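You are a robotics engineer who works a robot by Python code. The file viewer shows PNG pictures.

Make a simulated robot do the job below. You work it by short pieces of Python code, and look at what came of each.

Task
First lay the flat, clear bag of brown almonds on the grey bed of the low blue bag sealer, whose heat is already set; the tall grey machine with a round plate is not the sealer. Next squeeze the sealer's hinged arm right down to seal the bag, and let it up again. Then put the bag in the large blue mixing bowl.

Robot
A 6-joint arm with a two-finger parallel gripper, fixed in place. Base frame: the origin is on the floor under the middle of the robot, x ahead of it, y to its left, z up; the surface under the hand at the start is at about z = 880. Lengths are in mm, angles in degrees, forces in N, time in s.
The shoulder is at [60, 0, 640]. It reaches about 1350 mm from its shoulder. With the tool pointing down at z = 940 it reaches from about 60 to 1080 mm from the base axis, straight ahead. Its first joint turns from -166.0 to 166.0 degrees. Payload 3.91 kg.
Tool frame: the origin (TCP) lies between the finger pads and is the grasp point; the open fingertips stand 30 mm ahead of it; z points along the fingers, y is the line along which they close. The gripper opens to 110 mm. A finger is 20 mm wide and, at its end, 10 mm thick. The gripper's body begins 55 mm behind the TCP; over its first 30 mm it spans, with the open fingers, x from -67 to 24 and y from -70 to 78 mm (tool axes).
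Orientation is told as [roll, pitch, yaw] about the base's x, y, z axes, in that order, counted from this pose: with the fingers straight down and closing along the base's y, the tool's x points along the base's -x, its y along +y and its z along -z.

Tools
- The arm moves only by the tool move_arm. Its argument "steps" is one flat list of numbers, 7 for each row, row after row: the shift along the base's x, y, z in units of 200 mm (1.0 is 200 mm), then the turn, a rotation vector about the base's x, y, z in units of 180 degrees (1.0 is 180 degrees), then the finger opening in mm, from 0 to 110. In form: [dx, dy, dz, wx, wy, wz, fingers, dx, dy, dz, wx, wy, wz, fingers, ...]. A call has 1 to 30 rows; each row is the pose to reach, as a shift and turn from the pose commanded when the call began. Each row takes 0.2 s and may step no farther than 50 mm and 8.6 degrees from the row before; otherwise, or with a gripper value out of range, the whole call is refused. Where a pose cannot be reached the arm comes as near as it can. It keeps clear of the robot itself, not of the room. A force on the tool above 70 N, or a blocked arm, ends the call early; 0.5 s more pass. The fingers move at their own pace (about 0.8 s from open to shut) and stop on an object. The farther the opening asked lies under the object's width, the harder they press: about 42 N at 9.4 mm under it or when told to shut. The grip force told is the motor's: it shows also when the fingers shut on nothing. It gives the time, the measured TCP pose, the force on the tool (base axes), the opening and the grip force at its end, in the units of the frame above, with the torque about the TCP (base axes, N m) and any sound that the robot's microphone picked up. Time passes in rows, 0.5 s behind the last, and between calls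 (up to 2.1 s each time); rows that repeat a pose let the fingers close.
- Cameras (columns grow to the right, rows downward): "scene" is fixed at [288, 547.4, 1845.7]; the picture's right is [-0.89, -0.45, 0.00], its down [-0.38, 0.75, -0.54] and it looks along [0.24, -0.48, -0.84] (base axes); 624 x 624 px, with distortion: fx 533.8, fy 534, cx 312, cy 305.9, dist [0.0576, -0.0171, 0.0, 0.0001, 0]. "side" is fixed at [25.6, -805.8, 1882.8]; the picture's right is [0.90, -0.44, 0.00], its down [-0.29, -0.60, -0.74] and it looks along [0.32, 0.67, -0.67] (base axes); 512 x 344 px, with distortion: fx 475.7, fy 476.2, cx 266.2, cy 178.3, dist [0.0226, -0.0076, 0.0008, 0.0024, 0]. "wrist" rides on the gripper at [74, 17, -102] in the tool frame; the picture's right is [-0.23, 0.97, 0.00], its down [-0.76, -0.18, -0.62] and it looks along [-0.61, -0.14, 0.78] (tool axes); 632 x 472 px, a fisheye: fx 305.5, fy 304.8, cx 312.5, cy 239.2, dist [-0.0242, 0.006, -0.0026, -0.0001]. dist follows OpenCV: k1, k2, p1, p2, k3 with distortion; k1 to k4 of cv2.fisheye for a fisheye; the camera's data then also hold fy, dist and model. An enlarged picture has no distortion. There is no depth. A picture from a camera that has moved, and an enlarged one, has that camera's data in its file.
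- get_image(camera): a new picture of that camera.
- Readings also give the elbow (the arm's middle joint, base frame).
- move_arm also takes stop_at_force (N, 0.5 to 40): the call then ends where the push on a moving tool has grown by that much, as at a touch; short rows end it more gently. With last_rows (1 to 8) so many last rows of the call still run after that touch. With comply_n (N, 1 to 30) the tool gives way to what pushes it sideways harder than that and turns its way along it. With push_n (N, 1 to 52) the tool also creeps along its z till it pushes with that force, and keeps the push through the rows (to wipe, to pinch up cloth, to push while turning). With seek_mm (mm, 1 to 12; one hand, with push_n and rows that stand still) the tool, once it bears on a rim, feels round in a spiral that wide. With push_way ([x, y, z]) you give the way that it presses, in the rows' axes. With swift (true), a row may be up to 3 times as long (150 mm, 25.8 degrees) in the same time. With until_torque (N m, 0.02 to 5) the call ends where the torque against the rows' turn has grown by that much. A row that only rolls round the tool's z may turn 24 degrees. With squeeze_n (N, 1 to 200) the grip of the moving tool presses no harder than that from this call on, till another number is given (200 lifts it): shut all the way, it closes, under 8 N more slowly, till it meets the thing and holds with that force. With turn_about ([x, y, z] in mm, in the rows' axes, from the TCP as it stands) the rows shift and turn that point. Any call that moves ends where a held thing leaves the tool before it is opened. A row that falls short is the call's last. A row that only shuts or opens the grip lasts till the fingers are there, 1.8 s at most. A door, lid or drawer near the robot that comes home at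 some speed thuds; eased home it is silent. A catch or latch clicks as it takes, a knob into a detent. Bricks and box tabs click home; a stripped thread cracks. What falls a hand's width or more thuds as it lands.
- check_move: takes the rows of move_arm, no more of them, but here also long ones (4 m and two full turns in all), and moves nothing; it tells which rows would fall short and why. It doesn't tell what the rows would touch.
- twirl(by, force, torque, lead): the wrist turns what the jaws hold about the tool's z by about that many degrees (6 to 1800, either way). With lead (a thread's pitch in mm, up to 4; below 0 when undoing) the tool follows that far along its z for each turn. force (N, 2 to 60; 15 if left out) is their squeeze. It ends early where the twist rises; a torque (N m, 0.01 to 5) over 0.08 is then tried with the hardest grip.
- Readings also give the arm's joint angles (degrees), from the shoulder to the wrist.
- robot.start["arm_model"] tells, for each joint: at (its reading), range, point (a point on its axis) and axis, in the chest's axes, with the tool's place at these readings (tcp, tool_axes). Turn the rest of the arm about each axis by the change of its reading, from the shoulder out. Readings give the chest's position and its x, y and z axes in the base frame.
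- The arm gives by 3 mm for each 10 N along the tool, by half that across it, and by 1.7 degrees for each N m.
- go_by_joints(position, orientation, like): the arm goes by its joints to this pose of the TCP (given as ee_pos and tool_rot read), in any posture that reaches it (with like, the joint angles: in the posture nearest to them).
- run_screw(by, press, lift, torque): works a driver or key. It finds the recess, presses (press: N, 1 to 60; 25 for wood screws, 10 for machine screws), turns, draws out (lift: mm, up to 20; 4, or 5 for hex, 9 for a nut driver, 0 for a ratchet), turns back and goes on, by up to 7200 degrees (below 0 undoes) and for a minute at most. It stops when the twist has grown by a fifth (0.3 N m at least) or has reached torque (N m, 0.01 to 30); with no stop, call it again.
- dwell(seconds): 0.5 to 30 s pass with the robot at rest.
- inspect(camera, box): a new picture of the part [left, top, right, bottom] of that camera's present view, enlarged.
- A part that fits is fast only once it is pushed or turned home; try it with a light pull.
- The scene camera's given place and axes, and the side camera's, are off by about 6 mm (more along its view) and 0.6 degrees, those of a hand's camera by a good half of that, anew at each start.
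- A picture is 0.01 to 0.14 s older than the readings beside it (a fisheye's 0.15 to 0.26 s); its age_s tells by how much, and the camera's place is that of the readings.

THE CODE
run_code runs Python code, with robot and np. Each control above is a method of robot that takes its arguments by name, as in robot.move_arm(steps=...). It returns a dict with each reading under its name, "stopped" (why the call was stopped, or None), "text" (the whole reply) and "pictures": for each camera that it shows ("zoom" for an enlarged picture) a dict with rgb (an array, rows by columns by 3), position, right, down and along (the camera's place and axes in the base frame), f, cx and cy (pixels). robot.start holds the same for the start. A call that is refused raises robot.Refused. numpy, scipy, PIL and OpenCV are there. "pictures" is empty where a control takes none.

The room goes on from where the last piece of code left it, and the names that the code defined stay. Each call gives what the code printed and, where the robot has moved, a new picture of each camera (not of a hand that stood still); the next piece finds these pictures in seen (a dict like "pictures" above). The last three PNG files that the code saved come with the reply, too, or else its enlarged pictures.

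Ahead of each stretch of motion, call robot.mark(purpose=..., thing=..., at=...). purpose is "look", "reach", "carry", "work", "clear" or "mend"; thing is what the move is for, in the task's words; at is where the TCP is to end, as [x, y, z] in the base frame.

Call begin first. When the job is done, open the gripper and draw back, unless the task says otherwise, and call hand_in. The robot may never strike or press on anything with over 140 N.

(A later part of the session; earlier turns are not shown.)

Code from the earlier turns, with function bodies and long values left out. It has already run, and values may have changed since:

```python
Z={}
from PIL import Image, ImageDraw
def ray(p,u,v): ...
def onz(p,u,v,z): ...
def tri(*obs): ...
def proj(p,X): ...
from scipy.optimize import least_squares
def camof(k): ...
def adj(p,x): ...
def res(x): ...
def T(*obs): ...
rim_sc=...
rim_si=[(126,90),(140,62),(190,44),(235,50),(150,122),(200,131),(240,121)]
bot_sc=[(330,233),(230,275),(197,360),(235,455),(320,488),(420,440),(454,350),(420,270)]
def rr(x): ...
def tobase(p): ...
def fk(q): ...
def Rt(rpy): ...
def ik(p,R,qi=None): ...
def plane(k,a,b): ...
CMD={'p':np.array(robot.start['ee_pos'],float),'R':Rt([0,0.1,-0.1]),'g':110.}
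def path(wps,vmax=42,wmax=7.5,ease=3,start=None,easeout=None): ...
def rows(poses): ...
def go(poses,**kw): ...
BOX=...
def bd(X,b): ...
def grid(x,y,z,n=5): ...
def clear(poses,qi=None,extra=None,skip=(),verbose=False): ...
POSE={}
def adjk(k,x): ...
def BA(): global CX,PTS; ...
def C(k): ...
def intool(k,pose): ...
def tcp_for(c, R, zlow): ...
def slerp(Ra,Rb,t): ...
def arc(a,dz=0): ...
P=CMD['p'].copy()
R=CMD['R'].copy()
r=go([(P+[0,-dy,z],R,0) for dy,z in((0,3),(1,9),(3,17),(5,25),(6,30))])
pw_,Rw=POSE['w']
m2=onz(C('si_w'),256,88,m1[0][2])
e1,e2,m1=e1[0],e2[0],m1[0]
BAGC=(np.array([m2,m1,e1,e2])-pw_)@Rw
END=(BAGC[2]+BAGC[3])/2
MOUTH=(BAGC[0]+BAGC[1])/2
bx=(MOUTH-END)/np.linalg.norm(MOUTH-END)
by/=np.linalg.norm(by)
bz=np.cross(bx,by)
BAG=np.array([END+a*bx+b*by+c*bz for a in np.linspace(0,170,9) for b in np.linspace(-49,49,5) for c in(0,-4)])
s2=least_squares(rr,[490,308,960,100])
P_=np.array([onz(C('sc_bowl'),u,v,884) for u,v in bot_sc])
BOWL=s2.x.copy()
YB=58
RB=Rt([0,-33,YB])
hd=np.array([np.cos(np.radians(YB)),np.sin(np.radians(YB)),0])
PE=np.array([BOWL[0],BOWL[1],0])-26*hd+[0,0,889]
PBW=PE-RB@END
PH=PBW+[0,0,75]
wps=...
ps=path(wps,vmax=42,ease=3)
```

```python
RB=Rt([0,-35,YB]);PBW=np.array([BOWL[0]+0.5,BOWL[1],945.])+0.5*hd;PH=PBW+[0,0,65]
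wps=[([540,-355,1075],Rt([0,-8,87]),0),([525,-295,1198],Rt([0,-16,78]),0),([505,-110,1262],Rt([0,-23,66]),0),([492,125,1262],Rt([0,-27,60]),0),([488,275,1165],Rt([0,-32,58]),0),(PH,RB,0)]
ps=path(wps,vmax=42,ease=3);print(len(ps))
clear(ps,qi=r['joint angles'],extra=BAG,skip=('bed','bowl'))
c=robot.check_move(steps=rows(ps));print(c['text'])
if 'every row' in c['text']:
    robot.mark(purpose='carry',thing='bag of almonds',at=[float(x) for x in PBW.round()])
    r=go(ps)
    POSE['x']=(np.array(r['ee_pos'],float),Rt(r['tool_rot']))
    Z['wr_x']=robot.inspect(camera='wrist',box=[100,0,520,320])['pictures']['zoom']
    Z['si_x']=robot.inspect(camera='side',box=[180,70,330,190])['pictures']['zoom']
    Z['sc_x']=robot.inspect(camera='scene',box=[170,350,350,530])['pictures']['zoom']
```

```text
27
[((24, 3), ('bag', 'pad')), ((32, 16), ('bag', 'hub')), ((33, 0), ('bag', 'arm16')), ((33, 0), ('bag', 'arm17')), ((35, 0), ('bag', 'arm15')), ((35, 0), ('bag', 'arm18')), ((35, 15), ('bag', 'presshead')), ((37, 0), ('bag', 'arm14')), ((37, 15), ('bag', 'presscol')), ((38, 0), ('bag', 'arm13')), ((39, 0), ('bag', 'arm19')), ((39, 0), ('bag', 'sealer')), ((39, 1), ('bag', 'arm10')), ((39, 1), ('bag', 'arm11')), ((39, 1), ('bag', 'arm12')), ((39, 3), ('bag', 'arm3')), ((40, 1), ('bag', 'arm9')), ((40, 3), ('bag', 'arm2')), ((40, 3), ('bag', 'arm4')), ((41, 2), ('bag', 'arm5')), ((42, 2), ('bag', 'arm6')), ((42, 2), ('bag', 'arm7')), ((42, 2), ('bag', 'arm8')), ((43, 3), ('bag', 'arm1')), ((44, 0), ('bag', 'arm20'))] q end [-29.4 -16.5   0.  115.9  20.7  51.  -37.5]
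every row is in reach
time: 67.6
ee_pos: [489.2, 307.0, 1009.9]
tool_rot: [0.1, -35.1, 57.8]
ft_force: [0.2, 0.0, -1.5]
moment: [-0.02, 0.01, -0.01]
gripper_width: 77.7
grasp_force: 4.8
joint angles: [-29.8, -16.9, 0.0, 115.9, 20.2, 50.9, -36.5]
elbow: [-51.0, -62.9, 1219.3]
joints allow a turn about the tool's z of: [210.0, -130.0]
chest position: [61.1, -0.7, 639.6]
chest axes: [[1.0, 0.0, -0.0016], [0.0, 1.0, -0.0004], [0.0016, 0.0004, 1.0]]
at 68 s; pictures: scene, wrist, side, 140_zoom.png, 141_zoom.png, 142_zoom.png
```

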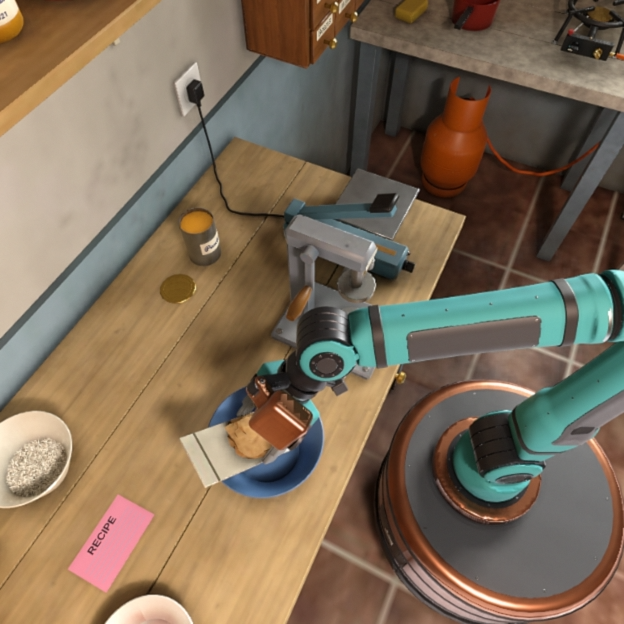

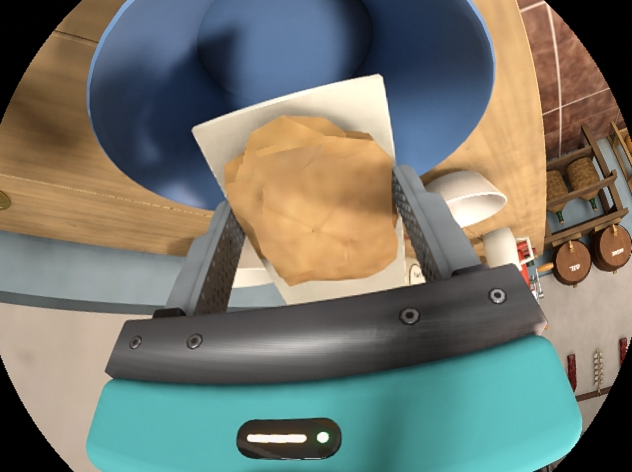

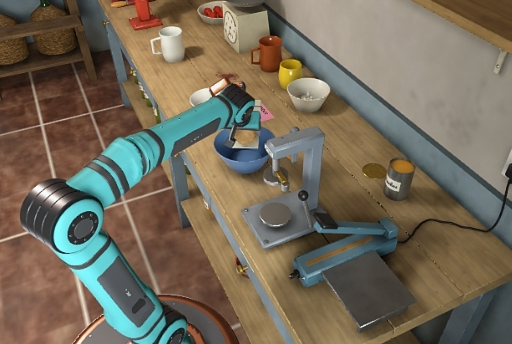

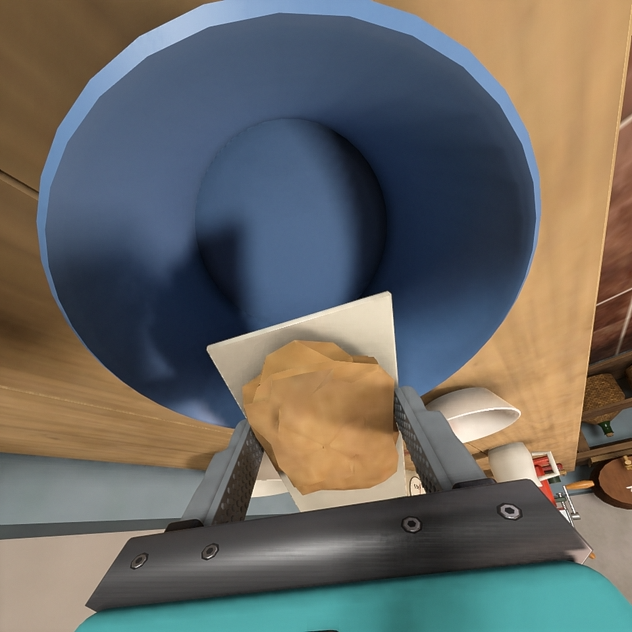

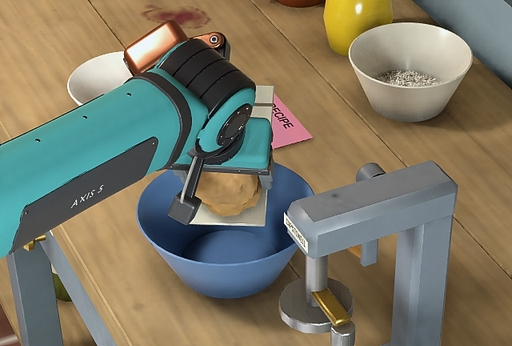

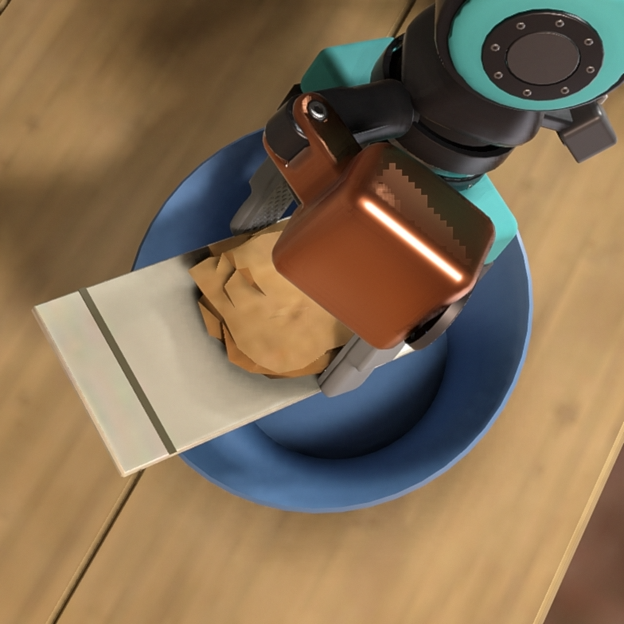

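```python
rim_wr=[(37,222),(50,140),(90,77),(146,32),(430,18),(490,62),(525,118),(541,195),(525,285),(470,360),(60,305),(110,372),(170,410)]
bot_wr=[(290,117),(230,140),(196,215),(210,285),(350,140),(386,215),(372,275)]
def rr2(x):
    r=[]
    for k,pts in(('sc_bowl',rim_sc),('si_bowl',rim_si),('wr_x',rim_wr)):
        for u,v in pts:
            P=onz(C(k),u,v,x[2]);r.append(np.hypot(P[0]-x[0],P[1]-x[1])-x[3])
    return r
s2=least_squares(rr2,BOWL);print(s2.x.round(1),np.round(rr2(s2.x),1))
def rr3(x):
    return [np.hypot(*(onz(C(k),u,v,x[2])[:2]-x[:2]))-x[3] for k,pts in(('sc_bowl',bot_sc),('wr_x',bot_wr)) for u,v in pts]
print(least_squares(rr3,[490,308,884,56]).x.round(1))
px,Rx=POSE['x'];print('end',(px+Rx@END).round(1),'mouth',(px+Rx@MOUTH).round(1),CMD['p'])
```

```text
[490.  307.6 957.9  99.5] [ 1.1  1.  -0.2  1.1  2.   0.3 -0.1 -0.5 -0.8 -0.9  0.1  0.5 -0.6  0.9
  0.5 -1.5 -0.  -1.9 -3.   0.5  1.2  1.3  1.2  1.4  1.4  0.8 -0.3 -0.7
 -2.  -0.9 -0.8 -0.8]
[492.1 307.2 879.7  56.7]
end [476.7 283.2 955.5] mouth [ 551.   410.2 1040.2] [ 490.93795543  308.34743304 1010.        ]
at 68 s; pictures: none, as the robot has not moved
```

```python
P=CMD['p'].copy()
r=go([(P+[0.5,0.5,-d],RB,0) for d in(5,12,20,28,36,44,52,58,63,67)],stop_at_force=3.5);print(CMD['p'])
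POSE['y']=(np.array(r['ee_pos'],float),Rt(r['tool_rot']))
Z['wr_y']=robot.inspect(camera='wrist',box=[100,0,520,320])['pictures']['zoom']
Z['si_y']=robot.inspect(camera='side',box=[190,95,310,190])['pictures']['zoom']
Z['sc_y']=robot.inspect(camera='scene',box=[170,350,350,530])['pictures']['zoom']
```

```text
time: 70.6
ee_pos: [489.9, 309.2, 945.1]
tool_rot: [0.1, -34.9, 57.7]
ft_force: [1.0, 0.0, -0.1]
moment: [0.09, 0.08, 0.0]
gripper_width: 77.7
grasp_force: 5.0
joint angles: [-29.8, -15.9, 0.0, 122.1, 22.8, 44.2, -40.3]
elbow: [-42.3, -59.5, 1223.8]
joints allow a turn about the tool's z of: [210.0, -130.0]
chest position: [61.2, -0.7, 639.6]
chest axes: [[1.0, 0.0, -0.0017], [0.0, 1.0, -0.0004], [0.0017, 0.0004, 1.0]]
[491.43795543 308.84743304 943.        ]
at 71 s; pictures: scene, wrist, side, 145_zoom.png, 146_zoom.png, 147_zoom.png
```

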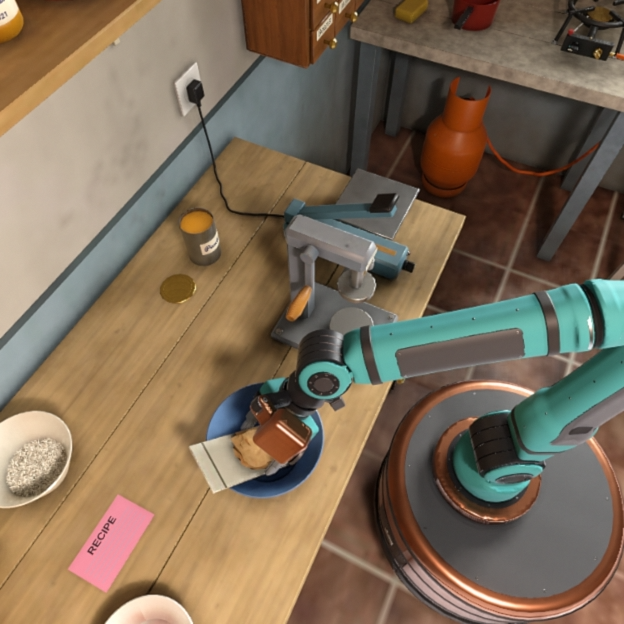

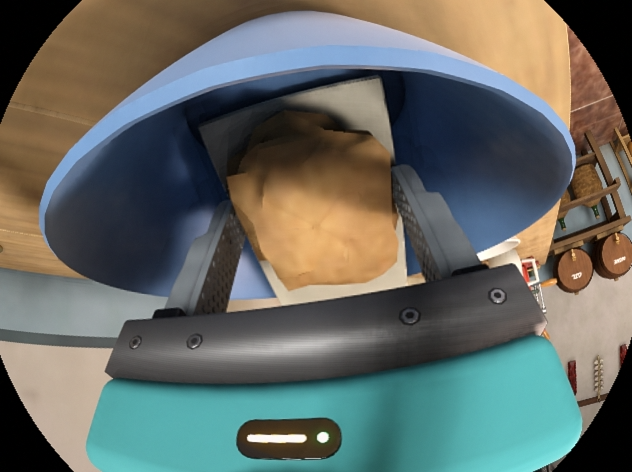

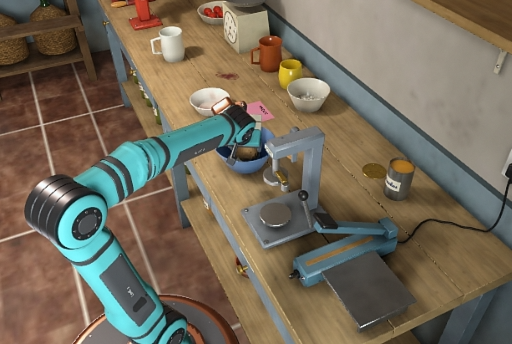

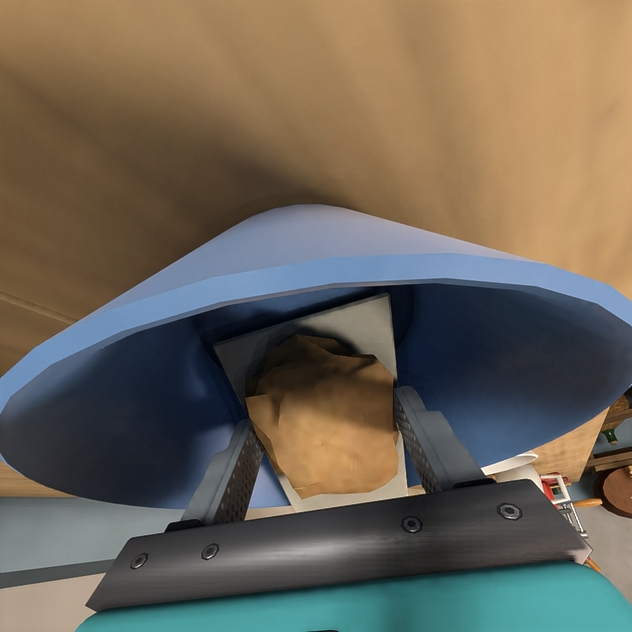

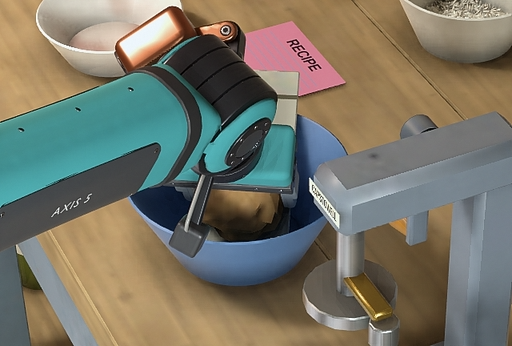

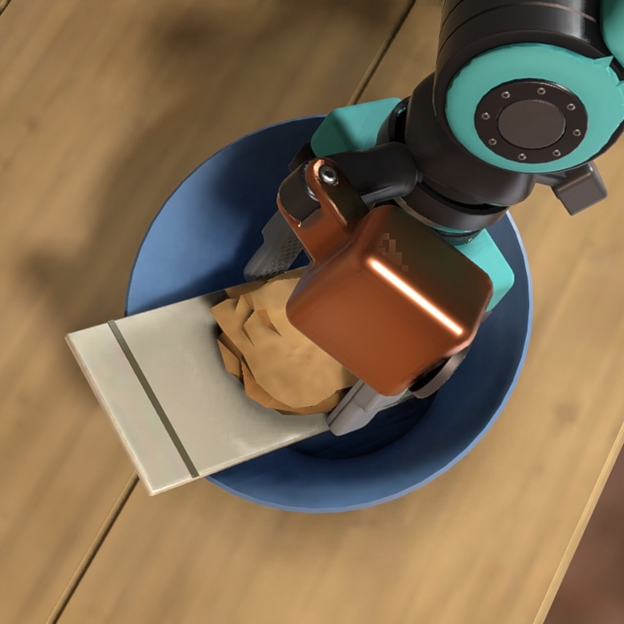

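```python
P=CMD['p'].copy();zt=RB[:,2]
PEND=P-75*zt+[0,0,105]
robot.mark(purpose='clear',thing='bag of almonds',at=[float(x) for x in PEND.round()])
out=path([(P-30*zt+[0,0,12],RB,104),(P-60*zt+[0,0,55],RB,108),(PEND,RB,110)],start=(P,RB,104),vmax=32,ease=2)
clear(out,qi=r['joint angles'],skip=('bowl',))
r=go([(P,RB,104)]*3+out)
Z['wr_z']=robot.inspect(camera='wrist',box=[120,0,500,260])['pictures']['zoom']
Z['si_z']=robot.inspect(camera='side',box=[190,95,310,190])['pictures']['zoom']
Z['sc_z']=robot.inspect(camera='scene',box=[170,350,350,530])['pictures']['zoom']
```

```text
[((37, 2), ('body', 'handle'))] q end [-26.4 -19.9   0.  108.   19.8  62.6 -36.2]
time: 73.5
ee_pos: [465.9, 272.4, 1109.5]
tool_rot: [0.2, -35.1, 57.5]
ft_force: [-0.1, -0.9, -0.7]
moment: [-0.02, 0.01, 0.02]
gripper_width: 109.5
grasp_force: 0.0
joint angles: [-26.6, -20.2, 0.0, 108.2, 19.6, 62.5, -35.5]
elbow: [-82.3, -74.0, 1212.0]
joints allow a turn about the tool's z of: [200.0, -130.0]
chest position: [60.9, -0.9, 639.6]
chest axes: [[1.0, 0.0, -0.0013], [0.0, 1.0, -0.0002], [0.0013, 0.0002, 1.0]]
at 74 s; pictures: scene, wrist, side, 150_zoom.png, 151_zoom.png, 152_zoom.png
```

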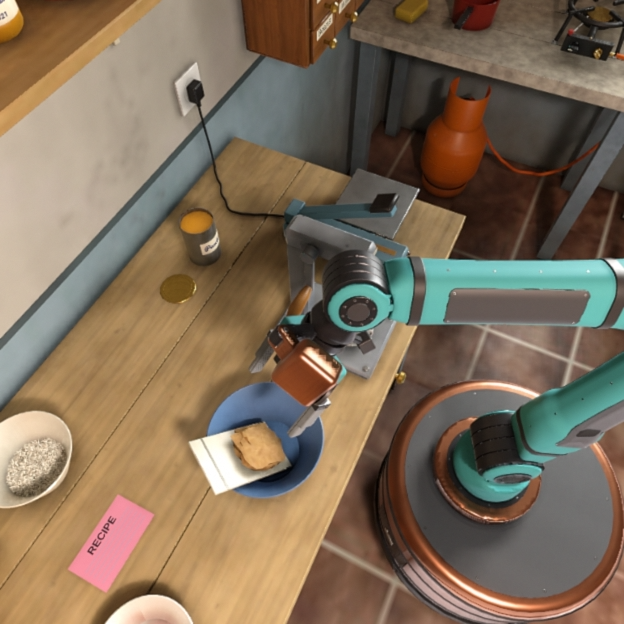

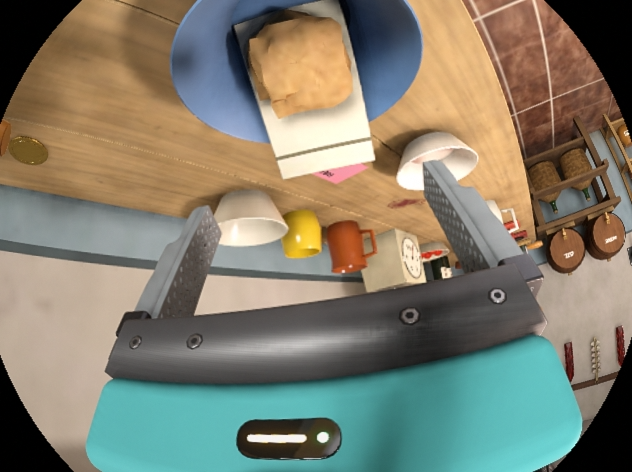

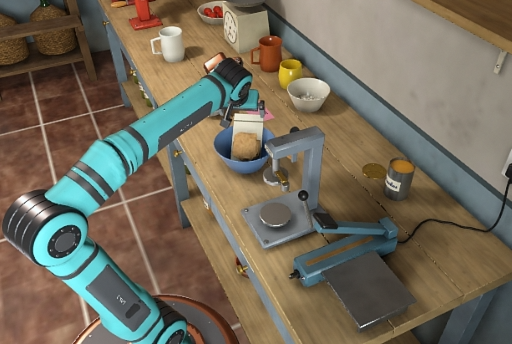

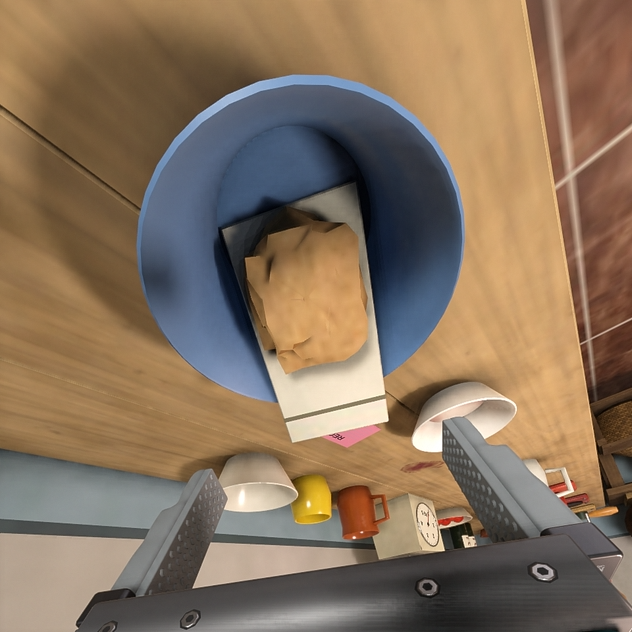

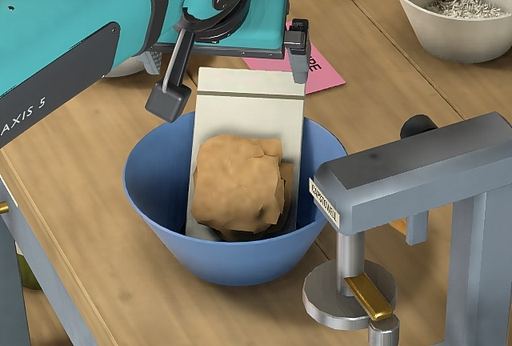

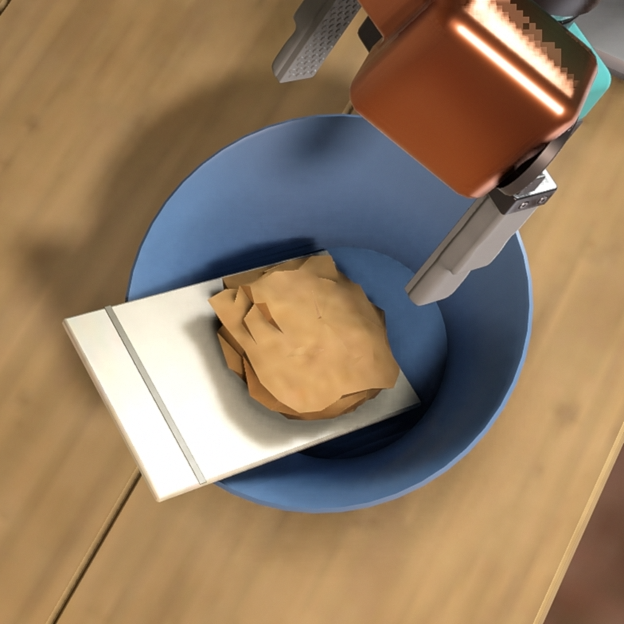

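```python
m1=T(('sc_z',63,321),('wr_z',291,442),('si_z',305,72));m2=T(('sc_z',159,501),('wr_z',388,421),('si_z',199,67))
e1=T(('sc_z',327,251),('wr_z',221,230));e2=T(('sc_z',420,404),('wr_z',356,182));pole=T(('sc_z',320,313),('wr_z',311,289))
print(m1,m2,e1,e2,pole)
c=(m1[0]+m2[0]+e1[0]+e2[0])/4;print('centre',c,'from bowl axis',np.hypot(c[0]-490,c[1]-307.6))
z=robot.inspect(camera='side',box=[280,194,430,344])['pictures']['zoom']
Image.fromarray(np.vstack([Z['si_seal']['rgb'],z['rgb']])).save('cmp.png')
```

```text
(array([591.9, 378.4, 989.6]), [0.7, 1.9, 1.7]) (array([508.6, 429.3, 989.8]), [0.3, 1.9, 1.7]) (array([522.8, 265.2, 888.5]), [0.9, 0.9]) (array([440.5, 316.2, 887.4]), [0.6, 0.6]) (array([492.8, 311.5, 939.7]), [4.1, 4.1])
centre [515.95  347.275 938.825] from bowl axis 47.40789095709704
at 74 s; pictures: cmp.png
```

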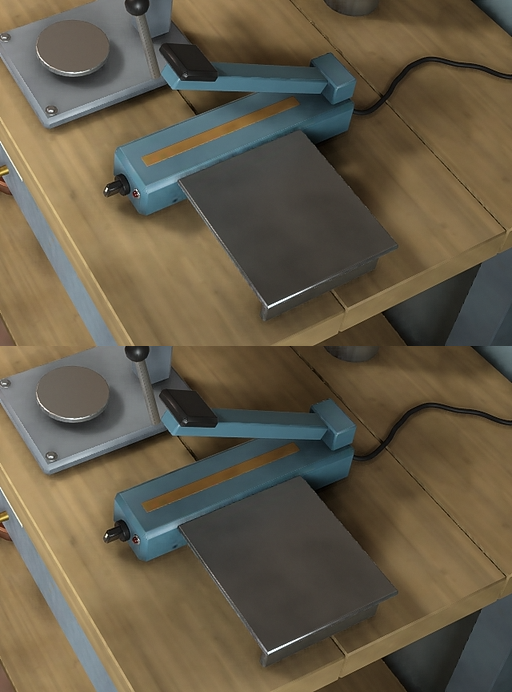

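Request:
hand_in()

```text
Handed in.
```

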